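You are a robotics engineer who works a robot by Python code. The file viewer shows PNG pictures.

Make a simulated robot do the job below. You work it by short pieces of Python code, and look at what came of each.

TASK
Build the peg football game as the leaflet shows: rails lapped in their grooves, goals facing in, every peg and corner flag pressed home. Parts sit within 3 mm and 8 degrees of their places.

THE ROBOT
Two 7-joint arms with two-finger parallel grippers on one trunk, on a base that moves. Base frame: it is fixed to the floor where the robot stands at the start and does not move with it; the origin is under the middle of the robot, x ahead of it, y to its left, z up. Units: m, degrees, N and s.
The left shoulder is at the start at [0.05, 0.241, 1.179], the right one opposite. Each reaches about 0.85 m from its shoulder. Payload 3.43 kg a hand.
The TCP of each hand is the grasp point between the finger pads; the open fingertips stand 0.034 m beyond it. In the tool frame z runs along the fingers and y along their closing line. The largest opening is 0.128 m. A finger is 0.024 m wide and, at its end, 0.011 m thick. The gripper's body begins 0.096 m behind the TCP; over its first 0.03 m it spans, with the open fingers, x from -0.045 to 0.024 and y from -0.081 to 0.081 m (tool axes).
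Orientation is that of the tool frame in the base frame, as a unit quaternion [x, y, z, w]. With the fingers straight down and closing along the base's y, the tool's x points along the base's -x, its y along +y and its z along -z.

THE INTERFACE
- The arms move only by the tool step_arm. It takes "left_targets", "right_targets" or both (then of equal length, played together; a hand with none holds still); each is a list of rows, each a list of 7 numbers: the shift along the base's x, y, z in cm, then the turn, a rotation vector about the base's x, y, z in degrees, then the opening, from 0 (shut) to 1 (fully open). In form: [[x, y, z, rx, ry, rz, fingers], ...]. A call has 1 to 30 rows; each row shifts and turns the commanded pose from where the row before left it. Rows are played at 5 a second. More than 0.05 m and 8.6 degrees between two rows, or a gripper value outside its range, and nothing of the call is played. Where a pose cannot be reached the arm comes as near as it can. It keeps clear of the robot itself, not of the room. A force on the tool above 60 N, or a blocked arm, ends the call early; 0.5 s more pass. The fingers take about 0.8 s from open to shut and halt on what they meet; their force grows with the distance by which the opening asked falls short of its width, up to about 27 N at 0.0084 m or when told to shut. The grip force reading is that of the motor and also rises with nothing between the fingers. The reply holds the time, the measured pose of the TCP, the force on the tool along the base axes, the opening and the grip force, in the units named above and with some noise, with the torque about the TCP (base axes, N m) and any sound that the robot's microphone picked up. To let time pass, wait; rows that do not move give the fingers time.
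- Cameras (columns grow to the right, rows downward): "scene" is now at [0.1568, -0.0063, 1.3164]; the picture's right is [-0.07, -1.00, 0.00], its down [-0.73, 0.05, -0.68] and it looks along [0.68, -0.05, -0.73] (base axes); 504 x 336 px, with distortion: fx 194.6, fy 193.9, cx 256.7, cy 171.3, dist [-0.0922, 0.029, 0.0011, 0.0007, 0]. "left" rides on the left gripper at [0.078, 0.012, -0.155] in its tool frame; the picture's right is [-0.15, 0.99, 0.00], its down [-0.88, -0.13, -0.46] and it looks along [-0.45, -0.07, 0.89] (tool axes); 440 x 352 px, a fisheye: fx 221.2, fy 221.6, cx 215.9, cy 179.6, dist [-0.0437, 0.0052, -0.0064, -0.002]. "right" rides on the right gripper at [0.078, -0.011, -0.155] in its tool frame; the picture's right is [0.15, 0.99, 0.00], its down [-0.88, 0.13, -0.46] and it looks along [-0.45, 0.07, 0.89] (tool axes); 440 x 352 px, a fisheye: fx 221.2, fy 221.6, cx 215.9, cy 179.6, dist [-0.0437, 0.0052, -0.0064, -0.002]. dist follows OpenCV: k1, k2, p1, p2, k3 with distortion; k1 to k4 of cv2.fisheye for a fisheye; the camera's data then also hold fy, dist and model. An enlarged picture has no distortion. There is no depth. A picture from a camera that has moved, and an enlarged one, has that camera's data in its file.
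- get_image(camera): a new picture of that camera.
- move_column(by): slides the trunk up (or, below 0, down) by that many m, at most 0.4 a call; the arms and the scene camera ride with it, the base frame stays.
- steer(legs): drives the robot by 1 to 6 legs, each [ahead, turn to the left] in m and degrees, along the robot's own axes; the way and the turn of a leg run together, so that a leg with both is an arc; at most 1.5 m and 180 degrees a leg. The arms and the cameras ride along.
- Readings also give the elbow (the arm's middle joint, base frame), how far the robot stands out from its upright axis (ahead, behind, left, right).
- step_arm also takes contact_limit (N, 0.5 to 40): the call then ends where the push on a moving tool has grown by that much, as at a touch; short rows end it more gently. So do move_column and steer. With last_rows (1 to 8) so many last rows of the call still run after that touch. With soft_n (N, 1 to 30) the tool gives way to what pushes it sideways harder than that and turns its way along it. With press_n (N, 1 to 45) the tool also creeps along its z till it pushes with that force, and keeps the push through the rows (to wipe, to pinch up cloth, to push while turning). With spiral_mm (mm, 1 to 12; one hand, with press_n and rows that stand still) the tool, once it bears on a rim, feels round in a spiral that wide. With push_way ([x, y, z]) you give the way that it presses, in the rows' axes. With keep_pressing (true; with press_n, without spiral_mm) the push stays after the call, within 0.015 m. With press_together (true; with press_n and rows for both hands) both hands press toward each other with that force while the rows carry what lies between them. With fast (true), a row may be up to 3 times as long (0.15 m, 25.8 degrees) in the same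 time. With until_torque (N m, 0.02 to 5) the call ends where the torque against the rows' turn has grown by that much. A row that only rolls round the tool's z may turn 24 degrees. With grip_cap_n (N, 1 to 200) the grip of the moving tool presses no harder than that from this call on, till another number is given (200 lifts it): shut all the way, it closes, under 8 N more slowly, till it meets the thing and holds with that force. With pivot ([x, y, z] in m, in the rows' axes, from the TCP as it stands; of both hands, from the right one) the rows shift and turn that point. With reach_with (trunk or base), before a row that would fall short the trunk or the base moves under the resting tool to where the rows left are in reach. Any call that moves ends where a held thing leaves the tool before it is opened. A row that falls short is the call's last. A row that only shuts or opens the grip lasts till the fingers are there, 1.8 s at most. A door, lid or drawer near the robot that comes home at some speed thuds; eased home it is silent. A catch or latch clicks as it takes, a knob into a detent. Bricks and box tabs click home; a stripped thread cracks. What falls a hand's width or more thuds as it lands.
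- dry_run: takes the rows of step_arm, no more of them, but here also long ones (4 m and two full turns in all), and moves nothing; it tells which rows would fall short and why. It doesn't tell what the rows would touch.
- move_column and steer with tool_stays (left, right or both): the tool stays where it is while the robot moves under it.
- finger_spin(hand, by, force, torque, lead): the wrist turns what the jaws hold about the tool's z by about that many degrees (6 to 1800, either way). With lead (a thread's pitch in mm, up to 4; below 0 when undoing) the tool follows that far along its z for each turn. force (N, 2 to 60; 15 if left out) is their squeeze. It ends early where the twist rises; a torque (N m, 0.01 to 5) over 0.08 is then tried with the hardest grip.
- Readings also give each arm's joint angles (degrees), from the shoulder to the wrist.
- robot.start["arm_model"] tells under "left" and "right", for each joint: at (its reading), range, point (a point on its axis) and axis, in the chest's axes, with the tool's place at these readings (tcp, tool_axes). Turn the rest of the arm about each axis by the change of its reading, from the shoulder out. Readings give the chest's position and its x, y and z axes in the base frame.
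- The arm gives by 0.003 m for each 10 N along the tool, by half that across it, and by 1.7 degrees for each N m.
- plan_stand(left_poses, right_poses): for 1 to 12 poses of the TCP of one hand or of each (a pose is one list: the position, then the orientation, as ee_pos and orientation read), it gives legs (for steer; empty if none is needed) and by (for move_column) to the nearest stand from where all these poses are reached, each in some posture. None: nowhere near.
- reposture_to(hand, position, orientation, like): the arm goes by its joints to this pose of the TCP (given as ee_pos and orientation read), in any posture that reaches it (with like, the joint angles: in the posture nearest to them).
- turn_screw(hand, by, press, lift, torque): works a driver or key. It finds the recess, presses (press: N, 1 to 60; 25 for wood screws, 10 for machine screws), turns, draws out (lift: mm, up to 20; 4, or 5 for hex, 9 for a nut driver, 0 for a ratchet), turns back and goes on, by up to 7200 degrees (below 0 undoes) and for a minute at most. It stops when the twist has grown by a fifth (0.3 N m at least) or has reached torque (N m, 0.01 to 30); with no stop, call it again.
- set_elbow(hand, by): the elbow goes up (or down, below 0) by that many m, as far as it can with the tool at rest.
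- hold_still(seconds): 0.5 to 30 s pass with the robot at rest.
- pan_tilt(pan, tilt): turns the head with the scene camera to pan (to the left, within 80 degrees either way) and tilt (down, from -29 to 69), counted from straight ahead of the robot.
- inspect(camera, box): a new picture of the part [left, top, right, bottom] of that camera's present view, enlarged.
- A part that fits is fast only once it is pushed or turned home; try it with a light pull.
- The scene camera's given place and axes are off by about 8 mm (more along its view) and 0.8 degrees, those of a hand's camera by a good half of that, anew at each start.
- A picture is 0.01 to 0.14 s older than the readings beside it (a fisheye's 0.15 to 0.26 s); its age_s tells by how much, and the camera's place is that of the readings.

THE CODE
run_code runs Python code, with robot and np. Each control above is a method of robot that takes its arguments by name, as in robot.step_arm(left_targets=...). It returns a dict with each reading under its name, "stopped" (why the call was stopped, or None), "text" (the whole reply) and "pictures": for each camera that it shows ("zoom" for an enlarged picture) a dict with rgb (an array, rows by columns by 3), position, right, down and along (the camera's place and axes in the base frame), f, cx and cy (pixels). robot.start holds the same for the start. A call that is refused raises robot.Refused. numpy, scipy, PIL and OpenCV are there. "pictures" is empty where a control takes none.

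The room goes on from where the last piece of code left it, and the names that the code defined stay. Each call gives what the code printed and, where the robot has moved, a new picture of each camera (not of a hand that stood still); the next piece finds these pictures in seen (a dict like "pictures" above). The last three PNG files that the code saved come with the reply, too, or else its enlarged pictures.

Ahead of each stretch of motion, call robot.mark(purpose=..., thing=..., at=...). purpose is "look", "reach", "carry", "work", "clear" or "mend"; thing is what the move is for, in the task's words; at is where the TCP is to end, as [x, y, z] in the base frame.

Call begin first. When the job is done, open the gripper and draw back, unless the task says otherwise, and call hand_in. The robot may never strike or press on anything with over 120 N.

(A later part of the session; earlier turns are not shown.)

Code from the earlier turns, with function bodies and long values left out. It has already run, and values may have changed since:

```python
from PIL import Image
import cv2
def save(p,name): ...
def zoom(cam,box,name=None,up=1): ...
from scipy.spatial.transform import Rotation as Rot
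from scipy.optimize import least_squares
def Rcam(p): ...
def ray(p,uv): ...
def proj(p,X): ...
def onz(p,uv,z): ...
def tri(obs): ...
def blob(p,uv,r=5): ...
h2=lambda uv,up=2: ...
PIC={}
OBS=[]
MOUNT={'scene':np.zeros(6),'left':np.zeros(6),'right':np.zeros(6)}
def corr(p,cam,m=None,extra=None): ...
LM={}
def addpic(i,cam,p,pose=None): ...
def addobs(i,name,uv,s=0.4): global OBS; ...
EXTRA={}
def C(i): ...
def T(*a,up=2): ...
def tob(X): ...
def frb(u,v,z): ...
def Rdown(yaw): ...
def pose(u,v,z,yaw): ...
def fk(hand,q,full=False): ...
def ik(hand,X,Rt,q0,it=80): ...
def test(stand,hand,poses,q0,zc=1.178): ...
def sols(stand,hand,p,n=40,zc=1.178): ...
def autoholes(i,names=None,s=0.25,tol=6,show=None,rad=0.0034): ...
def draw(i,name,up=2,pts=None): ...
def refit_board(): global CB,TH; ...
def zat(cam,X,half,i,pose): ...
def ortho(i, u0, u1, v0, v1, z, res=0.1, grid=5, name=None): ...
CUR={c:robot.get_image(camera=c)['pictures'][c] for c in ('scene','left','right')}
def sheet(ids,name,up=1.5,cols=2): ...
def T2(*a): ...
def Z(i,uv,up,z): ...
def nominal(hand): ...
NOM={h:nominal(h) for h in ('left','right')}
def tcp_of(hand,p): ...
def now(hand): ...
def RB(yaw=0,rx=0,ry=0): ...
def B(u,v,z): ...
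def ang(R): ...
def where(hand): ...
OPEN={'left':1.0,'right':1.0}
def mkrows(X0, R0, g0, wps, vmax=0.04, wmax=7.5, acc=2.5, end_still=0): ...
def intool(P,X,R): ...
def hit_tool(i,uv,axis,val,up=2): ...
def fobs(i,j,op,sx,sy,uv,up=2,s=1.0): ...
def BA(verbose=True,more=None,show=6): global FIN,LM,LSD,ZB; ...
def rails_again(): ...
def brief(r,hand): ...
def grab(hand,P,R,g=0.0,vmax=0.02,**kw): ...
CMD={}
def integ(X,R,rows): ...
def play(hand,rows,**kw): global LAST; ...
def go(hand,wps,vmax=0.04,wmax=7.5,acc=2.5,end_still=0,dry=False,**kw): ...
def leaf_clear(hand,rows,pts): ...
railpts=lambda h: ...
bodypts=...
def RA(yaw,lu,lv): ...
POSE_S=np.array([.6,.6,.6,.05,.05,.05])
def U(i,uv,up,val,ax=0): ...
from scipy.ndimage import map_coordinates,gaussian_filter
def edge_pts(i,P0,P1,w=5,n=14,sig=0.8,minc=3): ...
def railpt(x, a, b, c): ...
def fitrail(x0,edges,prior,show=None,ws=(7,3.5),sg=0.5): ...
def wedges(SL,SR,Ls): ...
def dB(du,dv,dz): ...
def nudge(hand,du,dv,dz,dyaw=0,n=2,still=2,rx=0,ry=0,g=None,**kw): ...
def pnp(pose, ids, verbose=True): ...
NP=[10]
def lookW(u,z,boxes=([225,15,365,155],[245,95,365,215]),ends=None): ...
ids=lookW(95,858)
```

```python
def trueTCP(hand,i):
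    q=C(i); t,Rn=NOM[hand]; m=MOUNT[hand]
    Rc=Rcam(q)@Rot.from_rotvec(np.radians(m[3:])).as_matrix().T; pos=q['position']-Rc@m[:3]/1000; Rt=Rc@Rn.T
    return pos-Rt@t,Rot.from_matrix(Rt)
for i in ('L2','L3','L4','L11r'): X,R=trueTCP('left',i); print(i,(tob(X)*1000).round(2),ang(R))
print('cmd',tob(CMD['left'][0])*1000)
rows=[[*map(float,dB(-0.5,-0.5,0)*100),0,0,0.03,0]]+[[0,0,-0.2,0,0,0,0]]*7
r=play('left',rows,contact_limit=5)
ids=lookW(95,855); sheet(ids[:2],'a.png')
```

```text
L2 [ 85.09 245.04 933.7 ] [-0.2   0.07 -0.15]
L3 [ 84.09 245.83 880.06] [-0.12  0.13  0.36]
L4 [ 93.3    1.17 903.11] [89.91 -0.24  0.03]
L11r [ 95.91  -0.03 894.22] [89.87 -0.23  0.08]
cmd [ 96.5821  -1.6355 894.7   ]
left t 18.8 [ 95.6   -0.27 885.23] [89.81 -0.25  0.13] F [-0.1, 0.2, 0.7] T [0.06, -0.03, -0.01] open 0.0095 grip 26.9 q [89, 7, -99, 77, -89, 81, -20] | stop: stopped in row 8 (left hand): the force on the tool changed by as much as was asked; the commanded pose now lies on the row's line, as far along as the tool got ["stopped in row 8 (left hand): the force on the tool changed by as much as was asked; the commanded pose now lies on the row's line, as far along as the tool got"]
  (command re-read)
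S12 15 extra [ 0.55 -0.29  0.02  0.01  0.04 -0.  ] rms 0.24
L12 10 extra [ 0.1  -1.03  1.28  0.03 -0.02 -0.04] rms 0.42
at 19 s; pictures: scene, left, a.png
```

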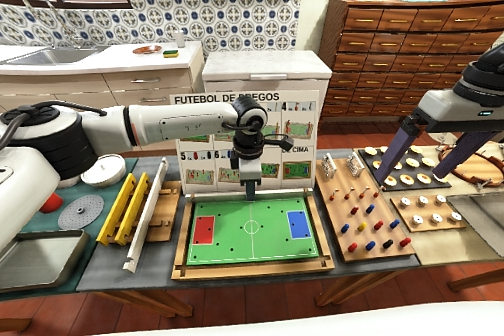

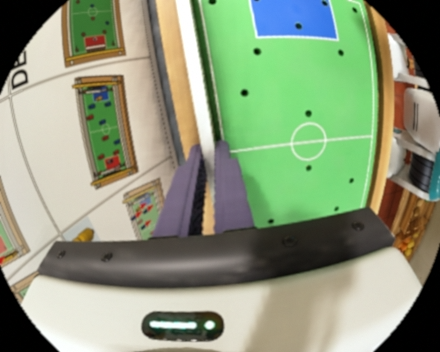

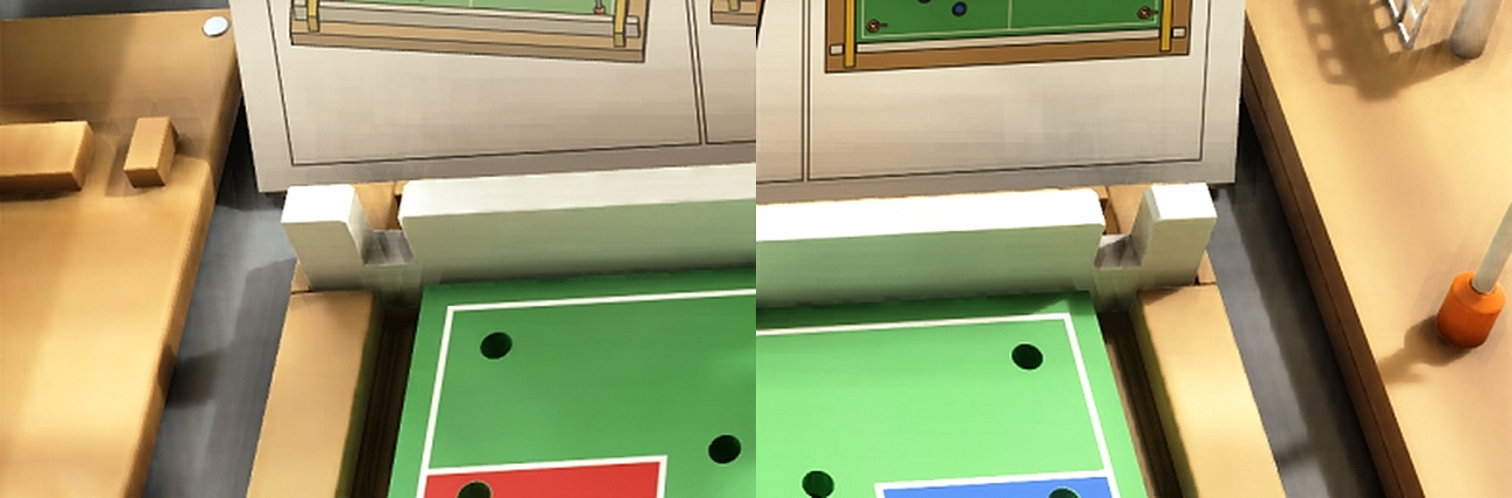

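```python
def topedges(SL,SR,Ls):
    E=[(SL,(1,1,.05),(1,1,.6)),(SL,(.82,1,0),(.55,1,0)),(SL,(.82,-1,0),(.55,-1,0)),(SR,(-1,1,.05),(-1,1,.6)),(SR,(-.82,1,0),(-.55,1,0)),(SR,(-.82,-1,0),(-.55,-1,0))]
    for l in Ls: E+=[(l,(-.8,-1,0),(-.12,-1,0)),(l,(-.8,1,0),(-.12,1,0))]
    return E
x1=fitrail([95,0,873,90,0,0,370.45,10,35.3],topedges(*ids),np.array([3,3,3,1,1,.3,.3,.2,.3]))
X,R=trueTCP('left',ids[2][0]); print(tob(X)*1000,ang(R),ZB)
assert x1[2]<874.5 and abs(x1[4])<0.3
CMD['left']=(X,R)
def release(hand,g,n=1): return [[0,0,0,0,0,0,g]]*n
robot.mark(purpose='clear',thing='first white side rail',at=list(B(95,0,935)))
r=play('left',release('left',0.25))
robot.mark(purpose='reach',thing='second white side rail',at=list(B(85.5,294.8,880)))
wp=[(B(95,0,945),RB(90),0.25,0.025,0.03),(B(70,150,955),RB(45),0.25,0.06),(B(85.5,294.8,945),RB(0),0.25,0.025),(B(85.5,294.8,880),RB(0),0.25,0,0.025)]
rows=go('left',wp,dry=True); print(leaf_clear('left',rows,bodypts))
```

```text
rail [ 95.25   0.25 872.25  89.91  -0.02  -0.02 370.61   9.95  35.3 ] +- [0.06 0.13 0.13 0.05 0.07 0.28 0.18 0.05 0.3 ]
  res [(13, 0.0), (14, -0.1), (14, 0.1), (14, 0.1), (14, -0.3), (14, 0.3), (14, -0.0), (14, 0.0), (14, -0.1), (14, 0.0)]
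[ 95.4935  -0.6656 883.5851] [89.83 -0.22  0.1 ] 0.8467032245931976
left t 19.6 [ 95.58  -0.26 885.23] [89.8  -0.26  0.13] F [-0.3, 0.2, 0.0] T [0.03, 0.0, 0.01] open 0.0323 grip 0.0 q [89, 7, -99, 77, -89, 81, -20] | stop: None []
  meas-cmd [0.08 0.4  1.65] [-0.03 -0.04  0.03]
18 rows every row is in reach
36.78875399487885
at 20 s; pictures: scene, left
```

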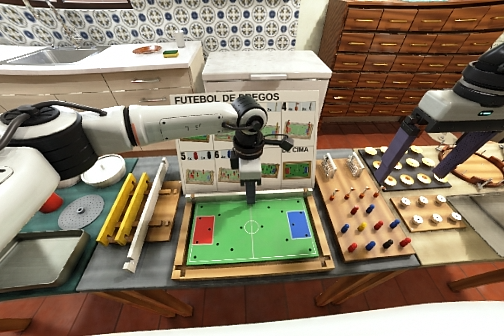

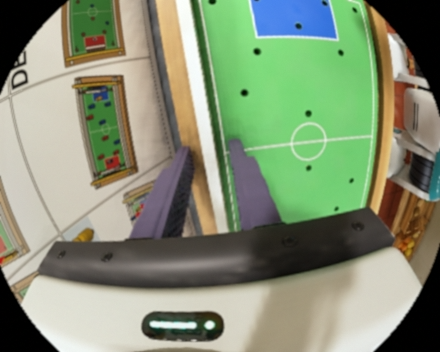

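```python
def reach_grab(hand,wp,g=0.0,**kw):
    X,R=CMD[hand]; rows=mkrows(X,R,OPEN[hand],wp,**kw); rows+=[[0,0,0,0,0,0,wp[-1][2]],[0,0,0,0,0,0,g]]
    return play(hand,rows)
r=reach_grab('left',wp)
addpic('L13','left',zoom('left',[15,15,110,150]),'L13'); print(autoholes('L13',tol=12)); pnp('L13',['L13']); X,R=trueTCP('left','L13'); print(tob(X)*1000,ang(R))
```

```text
left t 24.4 [ 86.88 292.77 882.55] [ 0.27 -0.15 -0.3 ] F [-0.4, 0.2, 0.4] T [0.02, 0.07, -0.03] open 0.0093 grip 26.7 q [87, 54, -96, 99, -93, 82, -135] | stop: None []
  meas-cmd [ 1.38 -2.03  2.55] [ 0.27 -0.15 -0.3 ]
{'gLf': array([-0.8,  1.1]), 'gLn': array([-0.8,  1.3]), 'cNL': array([-0.5,  1.5]), 'kL': array([-0.9,  1.1]), 'r2': array([-0.7,  1.2]), 'r3': array([-0.8,  0.9]), 'b1': array([-0.7,  1.1]), 'b2': array([-0.8,  0.7])}
L13 8 extra [ 0.67 -0.75 -0.18  0.04  0.03 -0.03] rms 0.38
[ 86.1469 293.6391 882.3217] [ 0.31 -0.18 -0.28]
at 24 s; pictures: scene, left, 133_zoom.png
```

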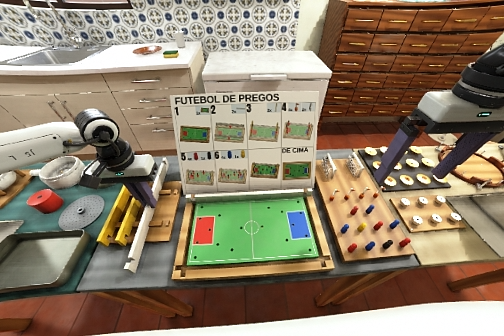

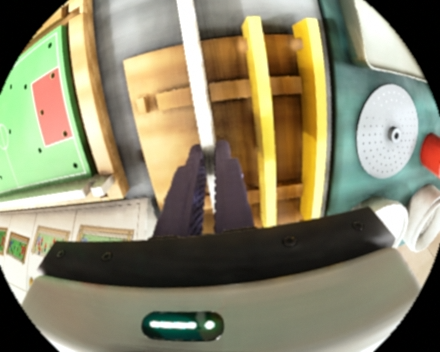

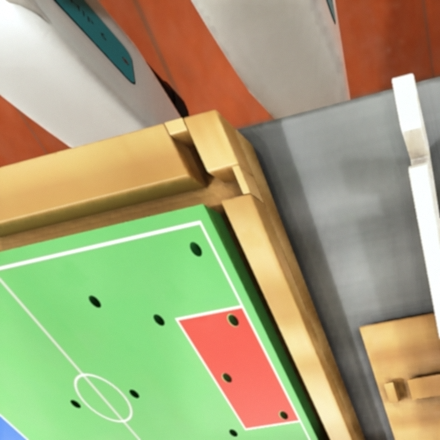

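```python
CMD['left']=(B(86.1,293.8,882.0),RB(0))
wp=[(B(86.1,293.8,942),RB(0),0,0.012,0.02),(B(25,250,945),RB(35),0,0.04),(B(-70,50,938),RB(86),0,0.04),(B(-95.1,1.4,918),RB(90),0,0.012,0.03),(B(-95.1,1.4,899.5),RB(90),0,0,0.01)]
rows=go('left',wp,dry=True); print(leaf_clear('left',rows,railpts(.186)),leaf_clear('left',rows,bodypts))
robot.mark(purpose='carry',thing='second white side rail, to the near groove',at=list(B(-95.1,1.4,886)))
r=go('left',wp,end_still=2)
ids=lookW(-95,860,boxes=([60,15,200,155],[70,95,190,215])); sheet(ids[:2],'a.png'); sheet(ids[2],'b.png')
```

```text
20 rows every row is in reach
76.80553169235664 77.79058332079416
left t 29.1 [-95.43   1.62 897.87] [90.31  0.25 -0.13] F [-0.7, 0.4, -0.9] T [-0.02, 0.0, 0.01] open 0.0092 grip 27.0 q [90, 11, -98, 118, -95, 83, 18] | stop: None []
  meas-cmd [-0.33  0.22 -1.63] [ 0.31  0.25 -0.13]
S13 8 extra [ 0.58 -0.34 -0.09  0.01  0.04 -0.  ] rms 0.24
L13 12 extra [ 0.9  -0.6   1.18 -0.03  0.02  0.  ] rms 0.52
at 29 s; pictures: scene, left, a.png, b.png
```

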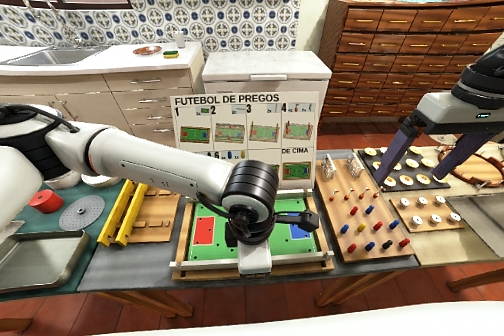

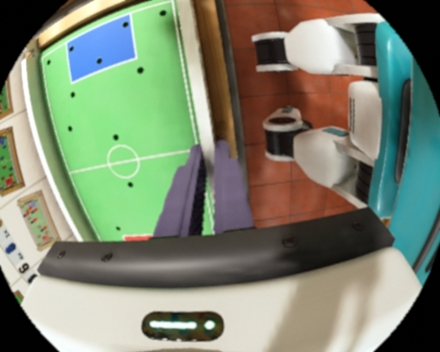

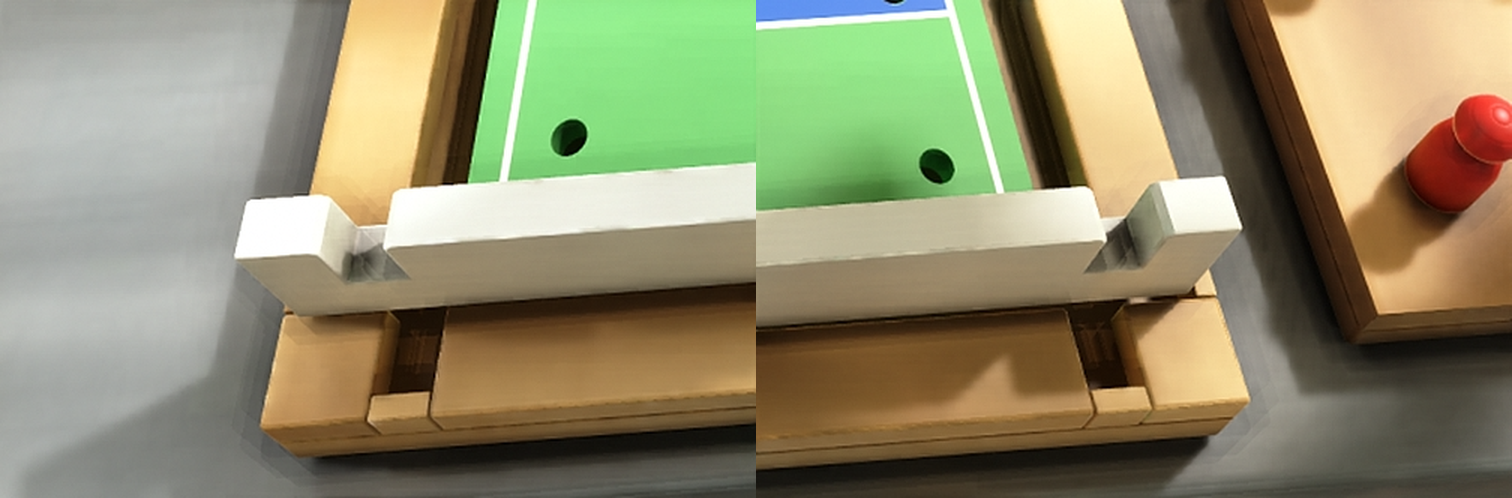

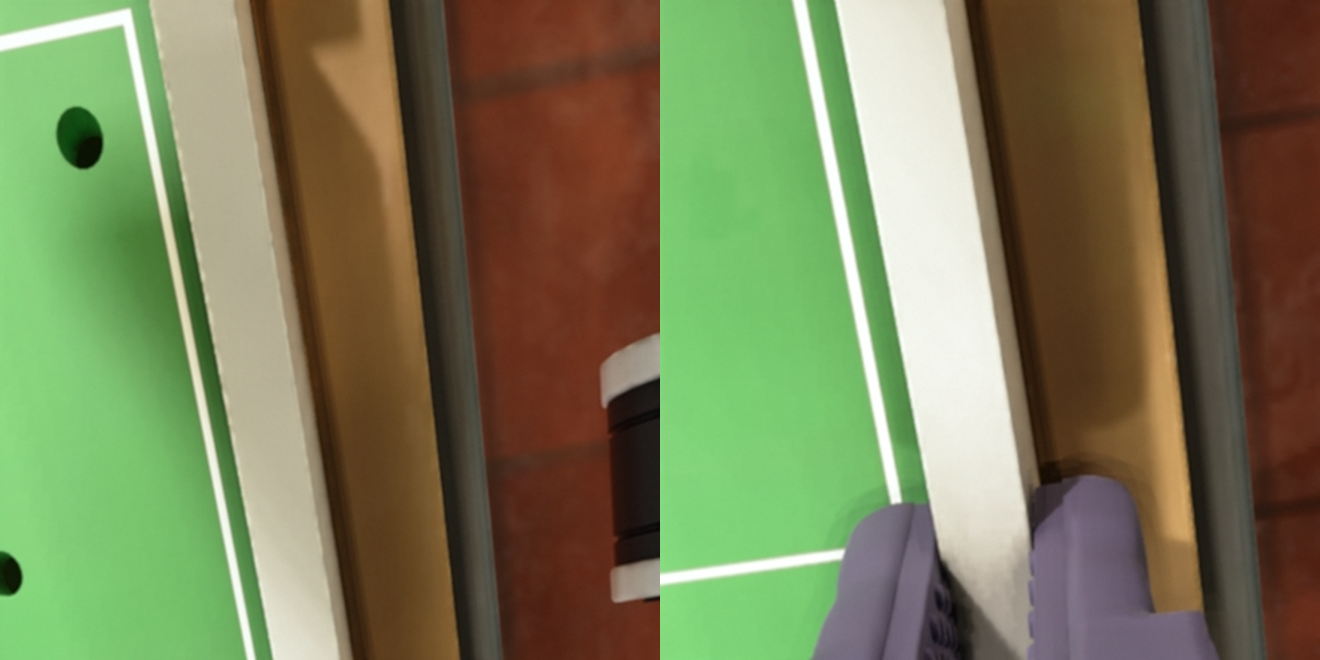

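```python
PIC['L13']=('left',PIC['L13'][1],'L13g'); pnp('L13g',['L13'])
x1=fitrail([-96,0,883,90.3,0,0,370.5,10,35.3],wedges(*ids),np.array([3,3,3,1,1,.3,.3,.2,.3]))
X,R=trueTCP('left',ids[2][0]); print(tob(X)*1000,ang(R))
print([Z(ids[0],uv,1.5,ZB) for uv in ((300,316),(447,307))],[Z(ids[1],uv,1.5,ZB) for uv in ((310,309),(442,298))])
```

```text
L13g 8 extra [ 0.67 -0.75 -0.18  0.04  0.03 -0.03] rms 0.38
rail [-96.48   0.92 883.48  90.32  -0.22   0.05 371.06   9.93  35.19] +- [0.07 0.3  0.28 0.05 0.18 0.17 0.3  0.04 0.31]
  res [(12, 0.1), (14, -0.0), (14, -0.1), (14, 0.3), (14, -0.0), (14, 0.1), (14, 0.1), (14, -0.2), (14, 0.1), (14, -0.0), (14, 0.1), (14, -0.0)]
[-96.3767   1.8466 896.5911] [90.32  0.23 -0.09]
[array([-101.8,  186.9,  846.7]), array([-102. ,  159.5,  846.7])] [array([-101.5, -160. ,  846.7]), array([-101.2, -186.7,  846.7])]
at 29 s; pictures: none, as the robot has not moved
```

```python
rows=[[*map(float,dB(1.0,-0.8,0)*100),0,0,-0.33,0],[0,0,0,0,0,0,0]]+[[0,0,-0.2,0,0,0,0]]*8
r=play('left',rows,contact_limit=5)
ids=lookW(-95,855,boxes=([60,15,200,155],[70,95,190,215])); sheet(ids[:2],'a.png')
X,R=trueTCP('left',ids[2][0]); print(tob(X)*1000,ang(R))
x1=fitrail([-95.5,0,tob(X)[2]*1000-13,90,0,0,370.8,10,35.3],topedges(*ids),np.array([3,3,3,1,1,.3,.3,.2,.3]))
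```

```text
left t 30.8 [-94.85   0.72 898.23] [89.78  0.34 -0.18] F [-0.1, -1.0, 0.3] T [0.1, -0.02, -0.01] open 0.0092 grip 27.5 q [89, 11, -98, 118, -95, 83, 17] | stop: stopped in row 6 (left hand): the force on the tool changed by as much as was asked; the commanded pose now lies on the row's line, as far along as the tool got ["stopped in row 6 (left hand): the force on the tool changed by as much as was asked; the commanded pose now lies on the row's line, as far along as the tool got"]
  (command re-read)
S14 7 extra [ 0.58 -0.31 -0.11  0.01  0.04  0.  ] rms 0.23
L14 12 extra [ 1.28 -0.93  2.61 -0.02  0.05  0.02] rms 0.4
[-96.1813   1.3427 895.4977] [89.79  0.29 -0.14]
rail [-96.19   0.59 881.55  89.81  -0.09   0.17 371.11   9.97  35.3 ] +- [0.07 0.29 0.29 0.06 0.19 0.37 0.32 0.05 0.3 ]
  res [(12, 0.1), (14, -0.2), (14, 0.2), (13, -0.1), (14, 0.1), (14, -0.2), (14, 0.2), (14, -0.2), (14, 0.1), (14, -0.0)]
at 31 s; pictures: scene, a.png
```

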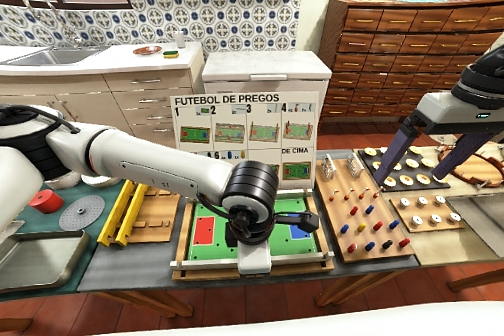

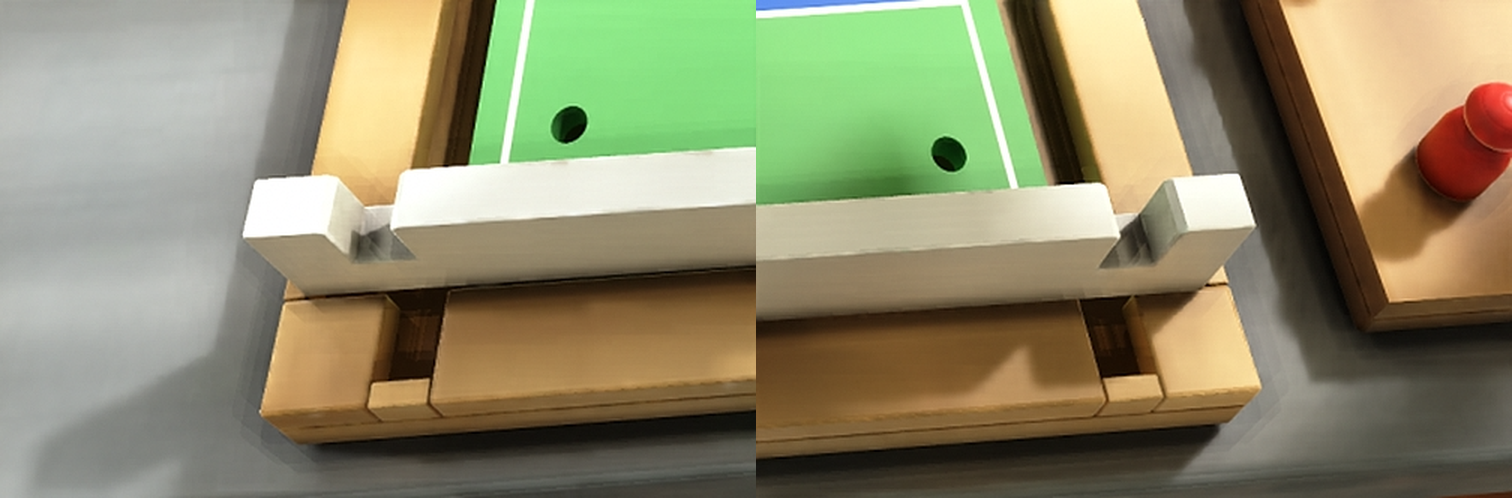

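```python
robot.mark(purpose='mend',thing='second white side rail, off the rim into its groove',at=list(B(-95.5,0.8,886)))
r=nudge('left',1.0,-0.7,0,0.17,n=3,still=2,press_n=3)
ids=lookW(-95,855,boxes=([60,15,200,155],[70,95,190,215])); sheet(ids[:2],'a.png')
X,R=trueTCP('left',ids[2][0]); print(tob(X)*1000,ang(R))
x1=fitrail([-95.5,0,tob(X)[2]*1000-13.5,90,0,0,370.8,10,35.3],topedges(*ids),np.array([3,3,3,1,1,.3,.3,.2,.3]))
```

```text
left t 31.9 [-93.62   1.72 896.03] [89.81  0.16 -0.22] F [-1.7, 0.4, 2.0] T [-0.03, 0.05, -0.03] open 0.0092 grip 26.7 q [89, 11, -98, 118, -95, 83, 17] | stop: None []
  (command re-read)
S15 8 extra [ 0.52 -0.27 -0.03  0.01  0.04  0.  ] rms 0.27
L15 12 extra [ 2.22 -1.    0.19 -0.04  0.03  0.04] rms 0.47
[-96.016    1.3578 895.4444] [89.78  0.12 -0.18]
rail [-96.12   0.43 882.    89.82  -0.14   0.11 370.93   9.94  35.3 ] +- [0.07 0.27 0.27 0.05 0.18 0.3  0.25 0.04 0.3 ]
  res [(12, 0.1), (14, -0.2), (14, 0.2), (13, -0.1), (14, 0.1), (14, -0.2), (14, 0.2), (14, -0.1), (14, 0.0), (14, -0.1)]
at 32 s; pictures: scene, a.png
```

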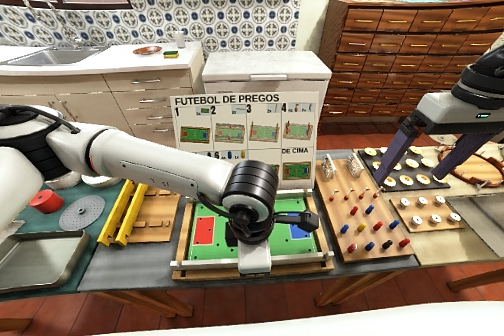

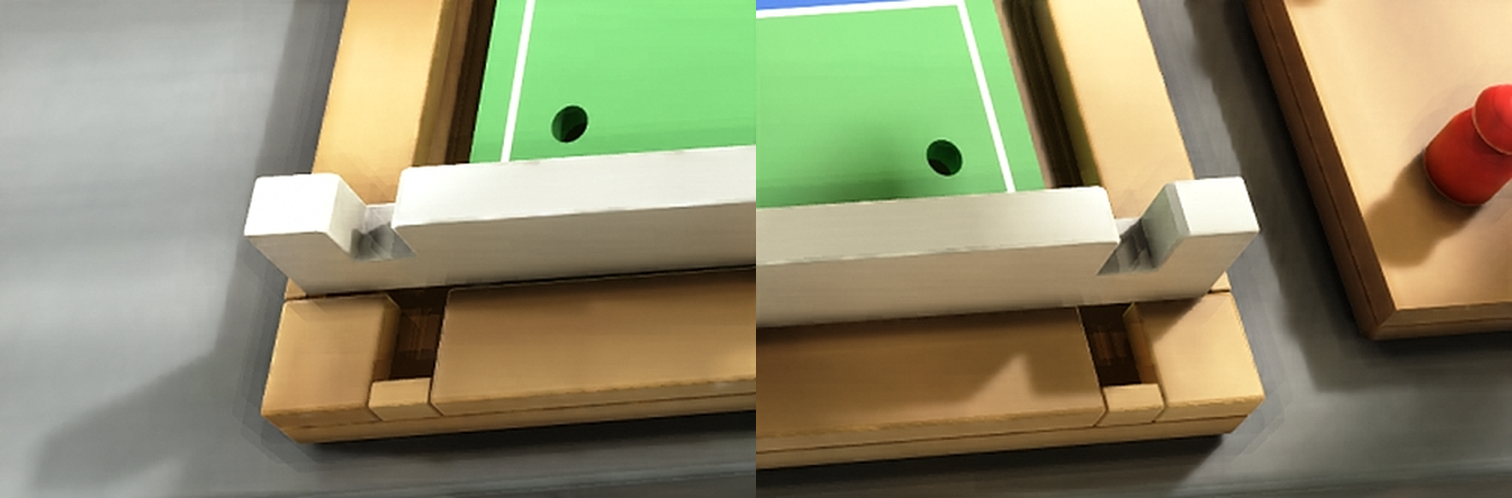

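```python
r=nudge('left',0,0,2.2,0,n=1,still=2)
def chk(u):
    global ids,x1
    ids=lookW(u,857,boxes=([60,15,200,155],[70,95,190,215]))
    X,R=trueTCP('left',ids[2][0]); print(tob(X)*1000,ang(R))
    x1=fitrail([u,0,tob(X)[2]*1000-13.5,90,0,0,370.8,10,35.3],topedges(*ids),np.array([3,3,3,1,1,.3,.3,.2,.3]))
chk(-95.5)
```

```text
left t 32.6 [-93.93   1.59 895.96] [89.88  0.33 -0.08] F [-0.1, -0.3, -0.3] T [0.03, 0.01, 0.02] open 0.0092 grip 26.7 q [89, 11, -98, 118, -95, 83, 17] | stop: None []
  meas-cmd [-0.31 -0.13 -2.27] [0.07 0.17 0.14]
S16 9 extra [ 0.58 -0.34 -0.1   0.01  0.04 -0.  ] rms 0.26
L16 12 extra [ 1.02 -0.57 -0.32 -0.04  0.02  0.05] rms 0.46
[-95.0946   1.2004 896.0226] [89.85  0.29 -0.04]
rail [-95.18   0.38 883.01  89.87  -0.25   0.04 370.77   9.92  35.3 ] +- [0.07 0.27 0.27 0.05 0.17 0.27 0.22 0.04 0.3 ]
  res [(12, 0.0), (14, -0.3), (14, 0.2), (14, 0.1), (14, 0.1), (14, -0.1), (14, 0.2), (14, -0.0), (14, 0.0), (14, -0.1)]
at 33 s; pictures: scene, 180_zoom.png, 181_zoom.png, 182_zoom.png
```

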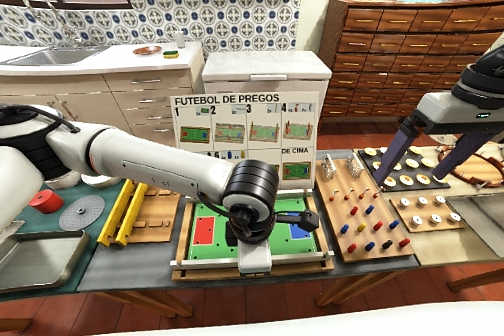

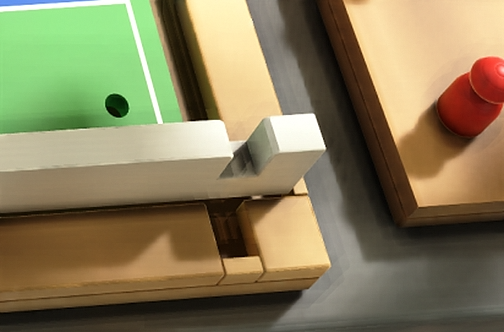

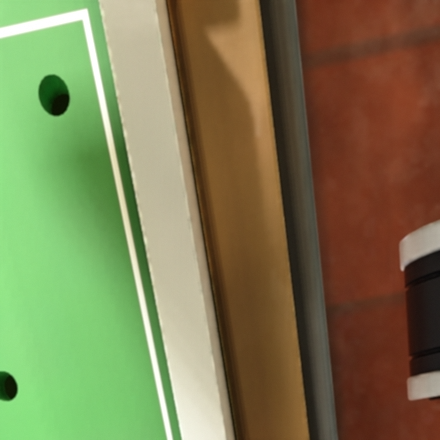

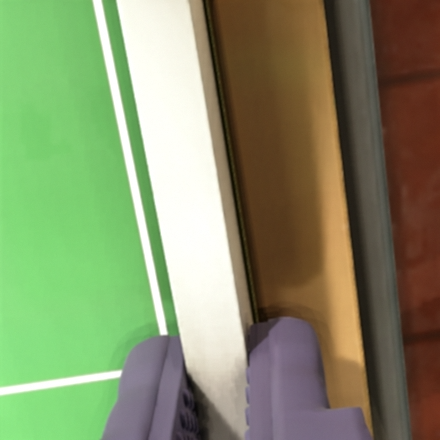

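```python
robot.mark(purpose='carry',thing='second white side rail, into the near groove',at=list(B(-95.3,1,886)))
rows=[[*map(float,dB(0,-0.3,0)*100),0,0,0.1,0]]+[[0,0,-0.2,0,0,0,0]]*8
r=play('left',rows,contact_limit=5)
chk(-95.3); sheet(ids[:2],'a.png')
```

```text
left t 34.9 [-93.21   0.12 886.42] [89.89  0.34 -0.33] F [0.0, 0.3, 1.5] T [-0.02, 0.0, 0.07] open 0.0092 grip 26.7 q [88, 11, -100, 118, -96, 82, 17] | stop: stopped in row 9 (left hand): the force on the tool changed by as much as was asked; the commanded pose now lies on the row's line, as far along as the tool got ["stopped in row 9 (left hand): the force on the tool changed by as much as was asked; the commanded pose now lies on the row's line, as far along as the tool got"]
  (command re-read)
S17 7 extra [ 0.57 -0.32 -0.15  0.01  0.04  0.  ] rms 0.25
L17 11 extra [ 1.54 -1.07  0.72 -0.07  0.06  0.07] rms 0.5
[-94.9898  -0.0733 885.3564] [89.85  0.26 -0.26]
rail [-95.08  -1.07 871.92  90.    -0.2    0.09 370.95   9.96  35.3 ] +- [0.07 0.28 0.28 0.05 0.19 0.3  0.26 0.04 0.3 ]
  res [(13, -0.1), (14, -0.3), (14, 0.3), (13, -0.1), (14, 0.1), (14, -0.2), (14, 0.2), (9, -0.1), (14, 0.1), (14, -0.0)]
at 35 s; pictures: scene, left, a.png
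```

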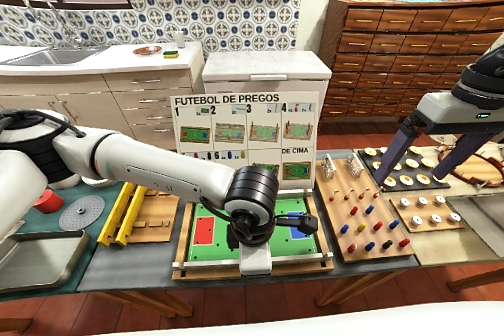

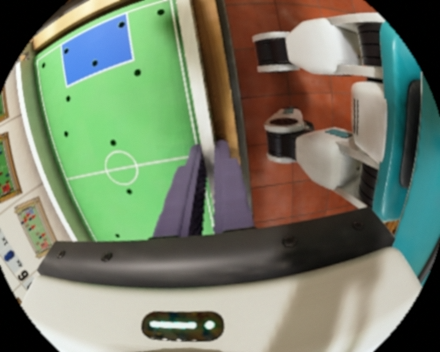

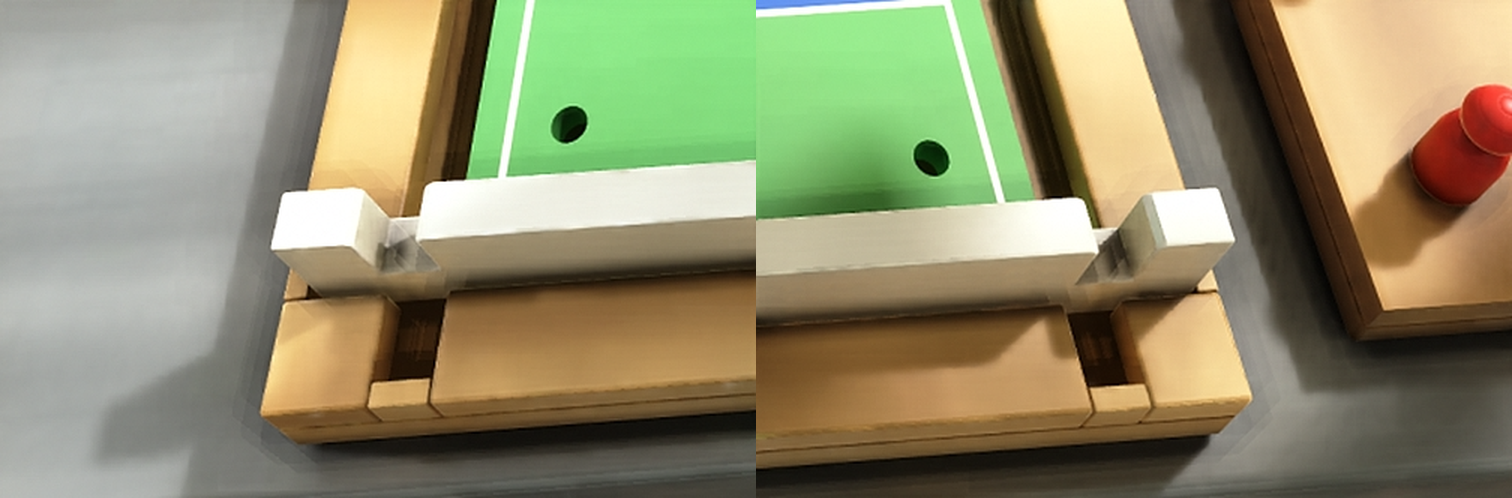

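```python
r=nudge('left',0,0.8,0.8,0,n=1,still=1)
chk(-95.3)
```

```text
left t 35.3 [-94.27   1.22 887.35] [89.92  0.25  0.  ] F [0.1, -0.7, -1.0] T [-0.02, 0.01, 0.04] open 0.0092 grip 27.3 q [88, 11, -100, 118, -96, 82, 17] | stop: None []
  meas-cmd [-1.06  0.3   0.14] [ 0.03 -0.09  0.33]
S18 7 extra [ 0.55 -0.34 -0.08  0.02  0.04  0.  ] rms 0.22
L18 11 extra [ 0.67 -1.92  0.69  0.05 -0.02  0.01] rms 0.4
[-95.0961  -0.2024 885.8022] [89.9   0.25 -0.05]
rail [-95.22  -0.48 872.95  90.03  -0.5    0.02 370.8    9.93  35.3 ] +- [0.07 0.28 0.28 0.06 0.19 0.26 0.22 0.04 0.3 ]
  res [(13, 0.0), (14, -0.2), (14, 0.2), (13, 0.1), (14, 0.1), (14, -0.1), (14, 0.2), (10, -0.1), (14, -0.0), (14, -0.1)]
at 35 s; pictures: scene, 204_zoom.png, 205_zoom.png, 206_zoom.png
```

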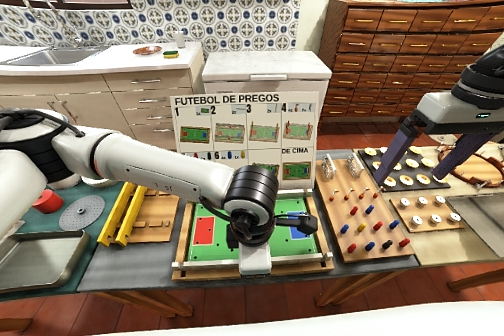

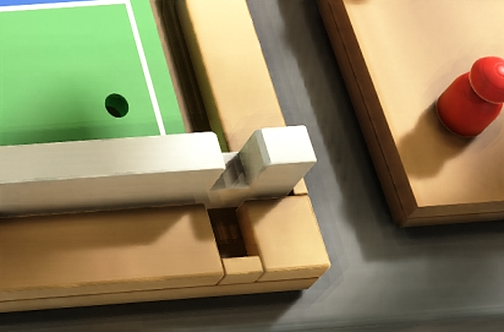

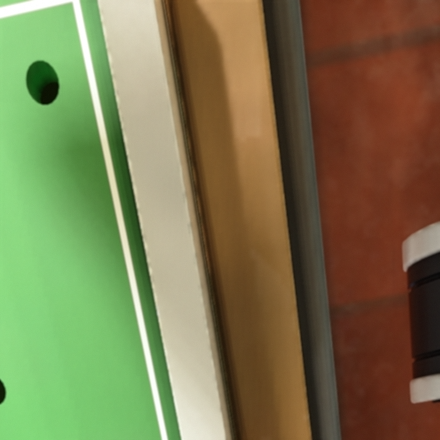

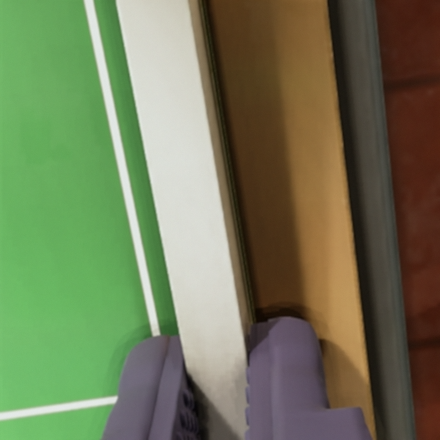

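```python
robot.mark(purpose='clear',thing='second white side rail',at=list(B(-95,1,940)))
r=play('left',release('left',0.25))
CMD['left']=(B(-94.6,0.6,886.5),RA(89.9,0.25,-0.1))
robot.mark(purpose='reach',thing='first yellow end rail',at=list(B(85,342.8,881)))
wp=[(B(-94.6,0.6,945),RB(90),0.25,0.025,0.03),(B(0,180,955),RB(45),0.25,0.06),(B(85,342.8,945),RB(0),0.25,0.025),(B(85,342.8,881),RB(0),0.25,0,0.025)]
r=reach_grab('left',wp)
addpic('L19','left',zoom('left',[5,15,100,150]),'L19'); print(autoholes('L19',tol=12)); pnp('L19',['L19']); X,R=trueTCP('left','L19'); print(tob(X)*1000,ang(R)); NP[0]=19
addpic('L19n','left',zoom('left',[160,0,240,80],'a.png',2),'L19')
```

```text
left t 36.1 [-93.92   0.61 888.46] [90.09  0.14 -0.13] F [0.2, 0.1, 0.8] T [0.03, -0.02, -0.03] open 0.032 grip 0.1 q [88, 11, -99, 118, -96, 82, 17] | stop: None []
  meas-cmd [-0.72 -0.31  1.24] [ 0.2 -0.2  0.2]
left t 40.7 [ 86.7  342.41 884.32] [ 0.11 -0.16 -0.21] F [0.8, -3.9, 0.9] T [-0.14, -0.02, -0.03] open 0.0091 grip 27.2 q [84, 59, -93, 96, -94, 82, -143] | stop: None []
  meas-cmd [ 1.7  -0.39  3.32] [ 0.11 -0.16 -0.21]
{'gLf': array([-3.1,  0.9]), 'gLn': array([-4.2,  0.3]), 'cNL': array([-4.8, -0.1]), 'kL': array([-3.9,  0.6]), 'r2': array([-4.6,  0.3]), 'r3': array([-4.3,  0.7]), 'b1': array([-5.4,  0.1]), 'b2': array([-4.6,  0.7])}
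L19 8 extra [ 1.4  -0.81  0.94  0.01  0.04  0.02] rms 0.25
[ 86.5945 343.9734 883.0943] [ 0.12 -0.17 -0.16]
at 41 s; pictures: scene, left, a.png
```

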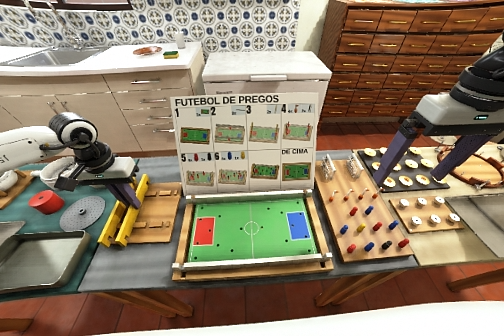

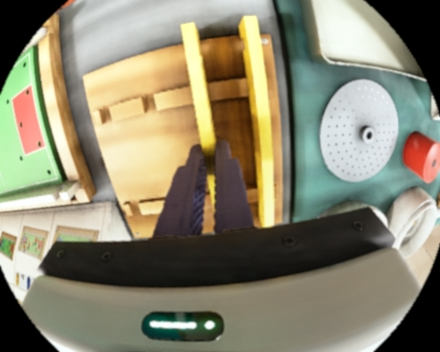

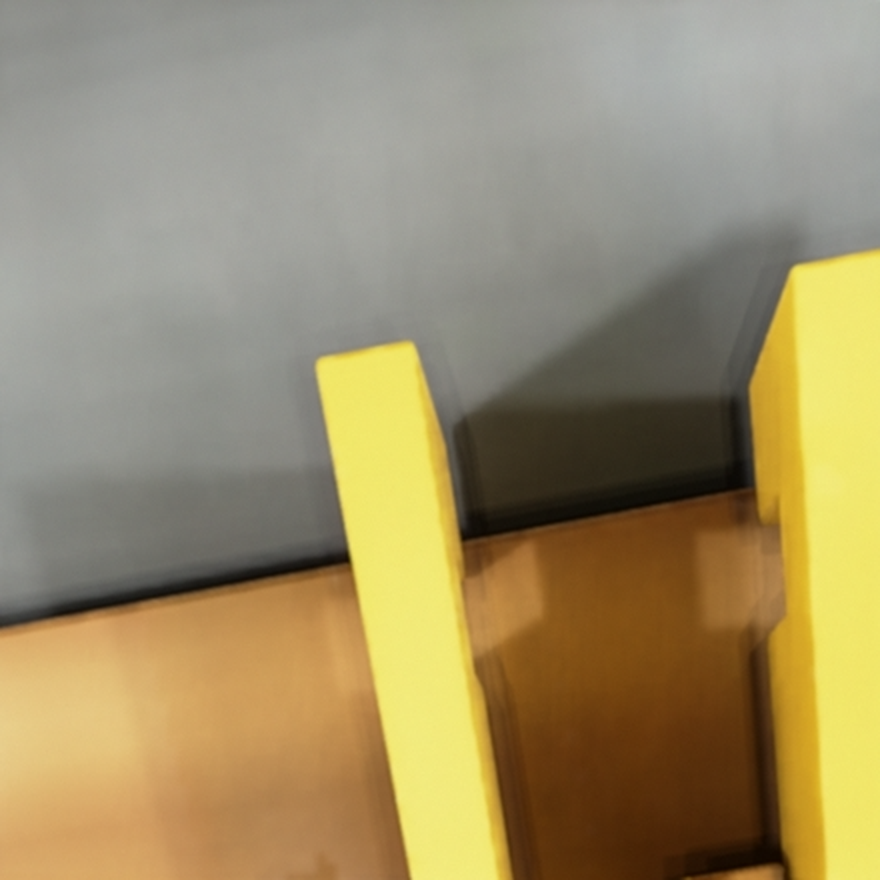

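```python
CMD['left']=(B(86.5,344,883.3),RA(0.1,-0.15,-0.15))
wp=[(B(86.5,343,890),RB(0),0,0.003,0.02),(B(86.5,343,943),RB(0),0,0.012,0.02),(B(10,275,945),RB(0),0,0.04),(B(1.6,165.2,942),RB(0),0,0.012,0.03),(B(1.6,165.2,926),RB(0),0,0,0.01)]
rows=go('left',wp,dry=True); print(leaf_clear('left',rows,railpts(.116)),leaf_clear('left',rows,bodypts))
robot.mark(purpose='carry',thing='first yellow end rail, to the left groove',at=list(B(1.6,165.2,887)))
r=go('left',wp,end_still=2)
def lookY(v,z,boxes):
    NP[0]+=1; k=NP[0]; S,L='S%d'%k,'L%d'%k
    CUR['scene']=robot.get_image(camera='scene')['pictures']['scene']
    addpic(S,'scene',zoom('scene',[168,185,338,285]),S); autoholes(S); pnp(S,[S])
    ids=[]
    for j,b in enumerate(boxes): addpic(L+'h%d'%j,'left',zoom('left',b),L); autoholes(L+'h%d'%j,tol=12); ids.append(L+'h%d'%j)
    pnp(L,ids)
    zat('scene',B(-95,v,z),30,S+'N',S); zat('scene',B(95,v,z),30,S+'F',S)
    addpic(L+'r','left',zoom('left',[160,0,240,80]),L); addpic(L+'s','left',zoom('left',[170,85,250,165]),L)
    return S+'N',S+'F',[L+'r',L+'s']
ids=lookY(165,880,([95,45,205,165],[30,70,120,170])); sheet(ids[:2],'a.png'); sheet(ids[2],'b.png')
```

```text
13 rows every row is in reach
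35.08280246501541 90.7627285451959
left t 43.8 [  2.32 162.62 928.2 ] [0.25 0.03 0.22] F [0.4, 0.4, 0.0] T [0.04, 0.0, -0.05] open 0.009 grip 27.3 q [90, 43, -93, 118, -92, 88, -105] | stop: None []
  meas-cmd [ 0.72 -2.58  2.2 ] [0.25 0.03 0.22]
S20 16 extra [ 0.58 -0.37 -0.01  0.02  0.05  0.  ] rms 0.29
L20 12 extra [ 0.91 -1.53  1.41  0.03  0.07 -0.01] rms 0.38
at 44 s; pictures: scene, left, a.png, b.png
```

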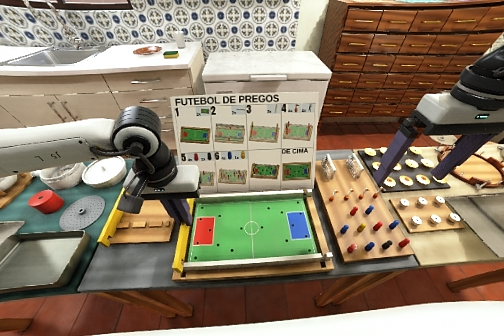

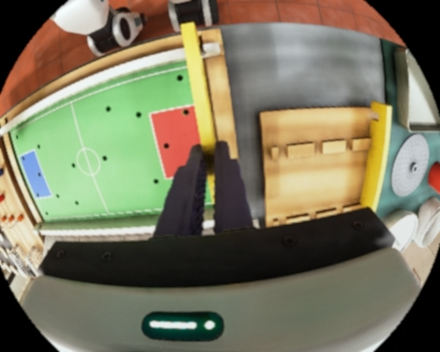

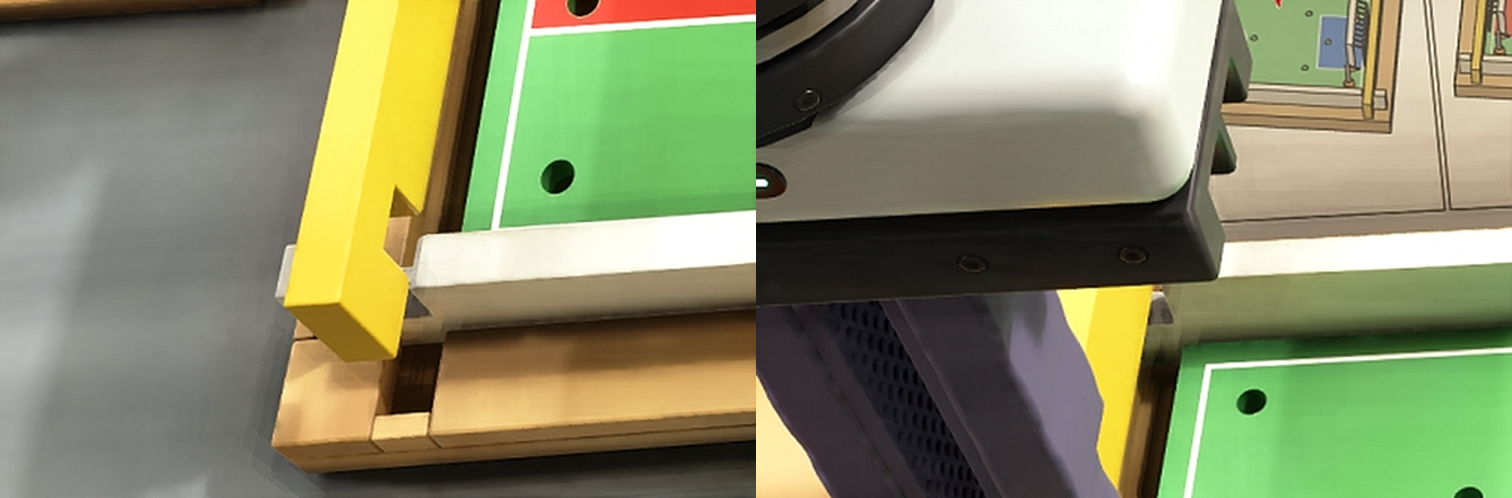

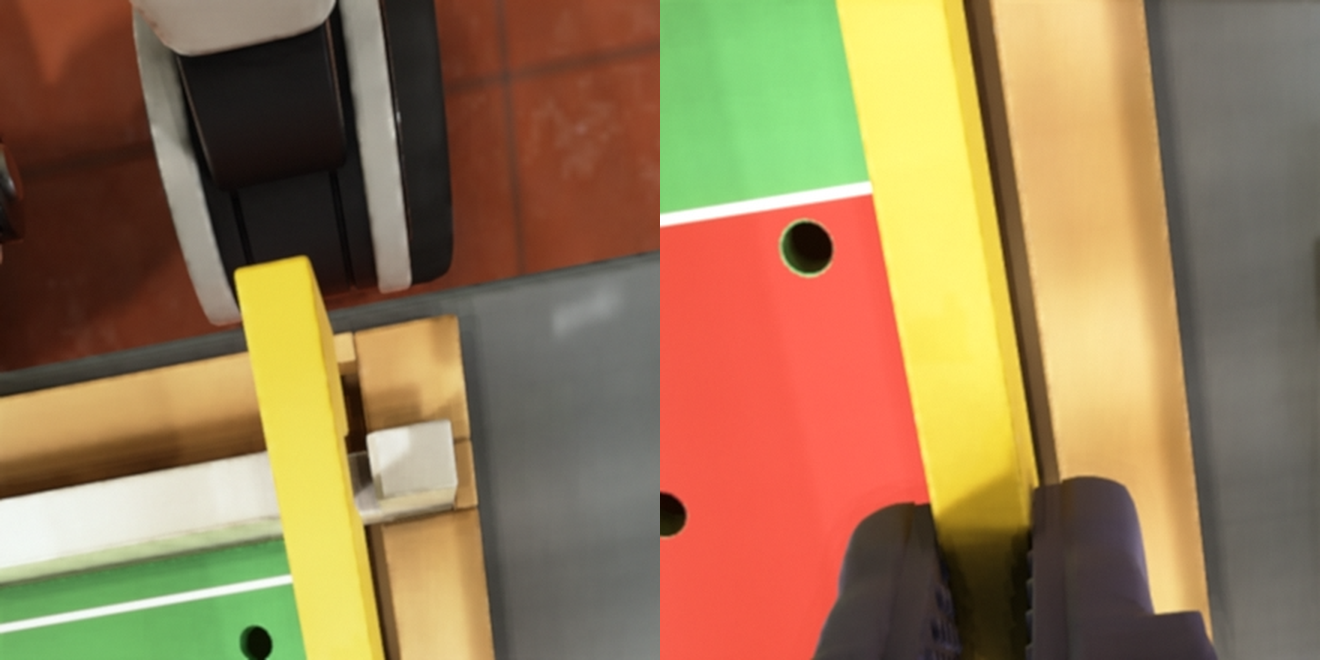

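```python
def yedges(SN,SF,Ls,side=1,bottom=True):
    s=side; E=[(SN,(-.97,s,0),(-.5,s,0)),(SN,(-1,s,.1),(-1,s,.6)),(SN,(-1,-.7,0),(-1,.7,0))]
    if bottom: E+=[(SN,(-.7,-s,1),(-.5,-s,1)),(SN,(-1,-.7,1),(-1,.7,1)),(SF,(.3,-s,1),(.65,-s,1))]
    E+=[(Ls[0],(-.97,-1,0),(-.3,-1,0)),(Ls[0],(-1,-.7,0),(-1,.7,0)),(Ls[1],(-.8,-1,0),(-.2,-1,0))]
    return E
X,R=trueTCP('left',ids[2][0]); t=tob(X)*1000; print(t,ang(R))
x1=fitrail([t[0]-1.6,t[1],t[2]-14.4,0.2,0,0,230.6,9.95,35.3],yedges(*ids),np.array([3,3,3,1,.5,.3,.3,.1,.3]),'a.png')
zat('scene',B(95,-170,860),28,'S20R','S20'); zat('scene',B(-95,-170,860),28,'S20Q','S20')
ims=[ortho(ids[2][0],-120,-70,145,195,0.872,0.1),ortho(ids[0],-120,-70,145,195,0.872,0.1),ortho('S20Q',-120,-70,-195,-145,0.872,0.1),ortho('S20R',70,120,-195,-145,0.872,0.1)]
Image.fromarray(np.vstack([np.hstack(ims[:2]),np.hstack(ims[2:])])).save('b.png')
```

```text
[  1.6893 163.8376 926.2081] [0.29 0.01 0.28]
rail [  0.73 163.91 912.19   0.31   0.08  -0.4  230.6    9.57  35.31] +- [0.16 0.09 0.29 0.06 0.15 0.21 0.3  0.11 0.26]
  res [(14, 0.0), (13, -0.3), (14, 0.0), (14, 0.0), (14, 0.1), (14, 0.0), (14, -0.0), (14, -0.2), (14, -0.1)]
at 44 s; pictures: a.png, b.png
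```

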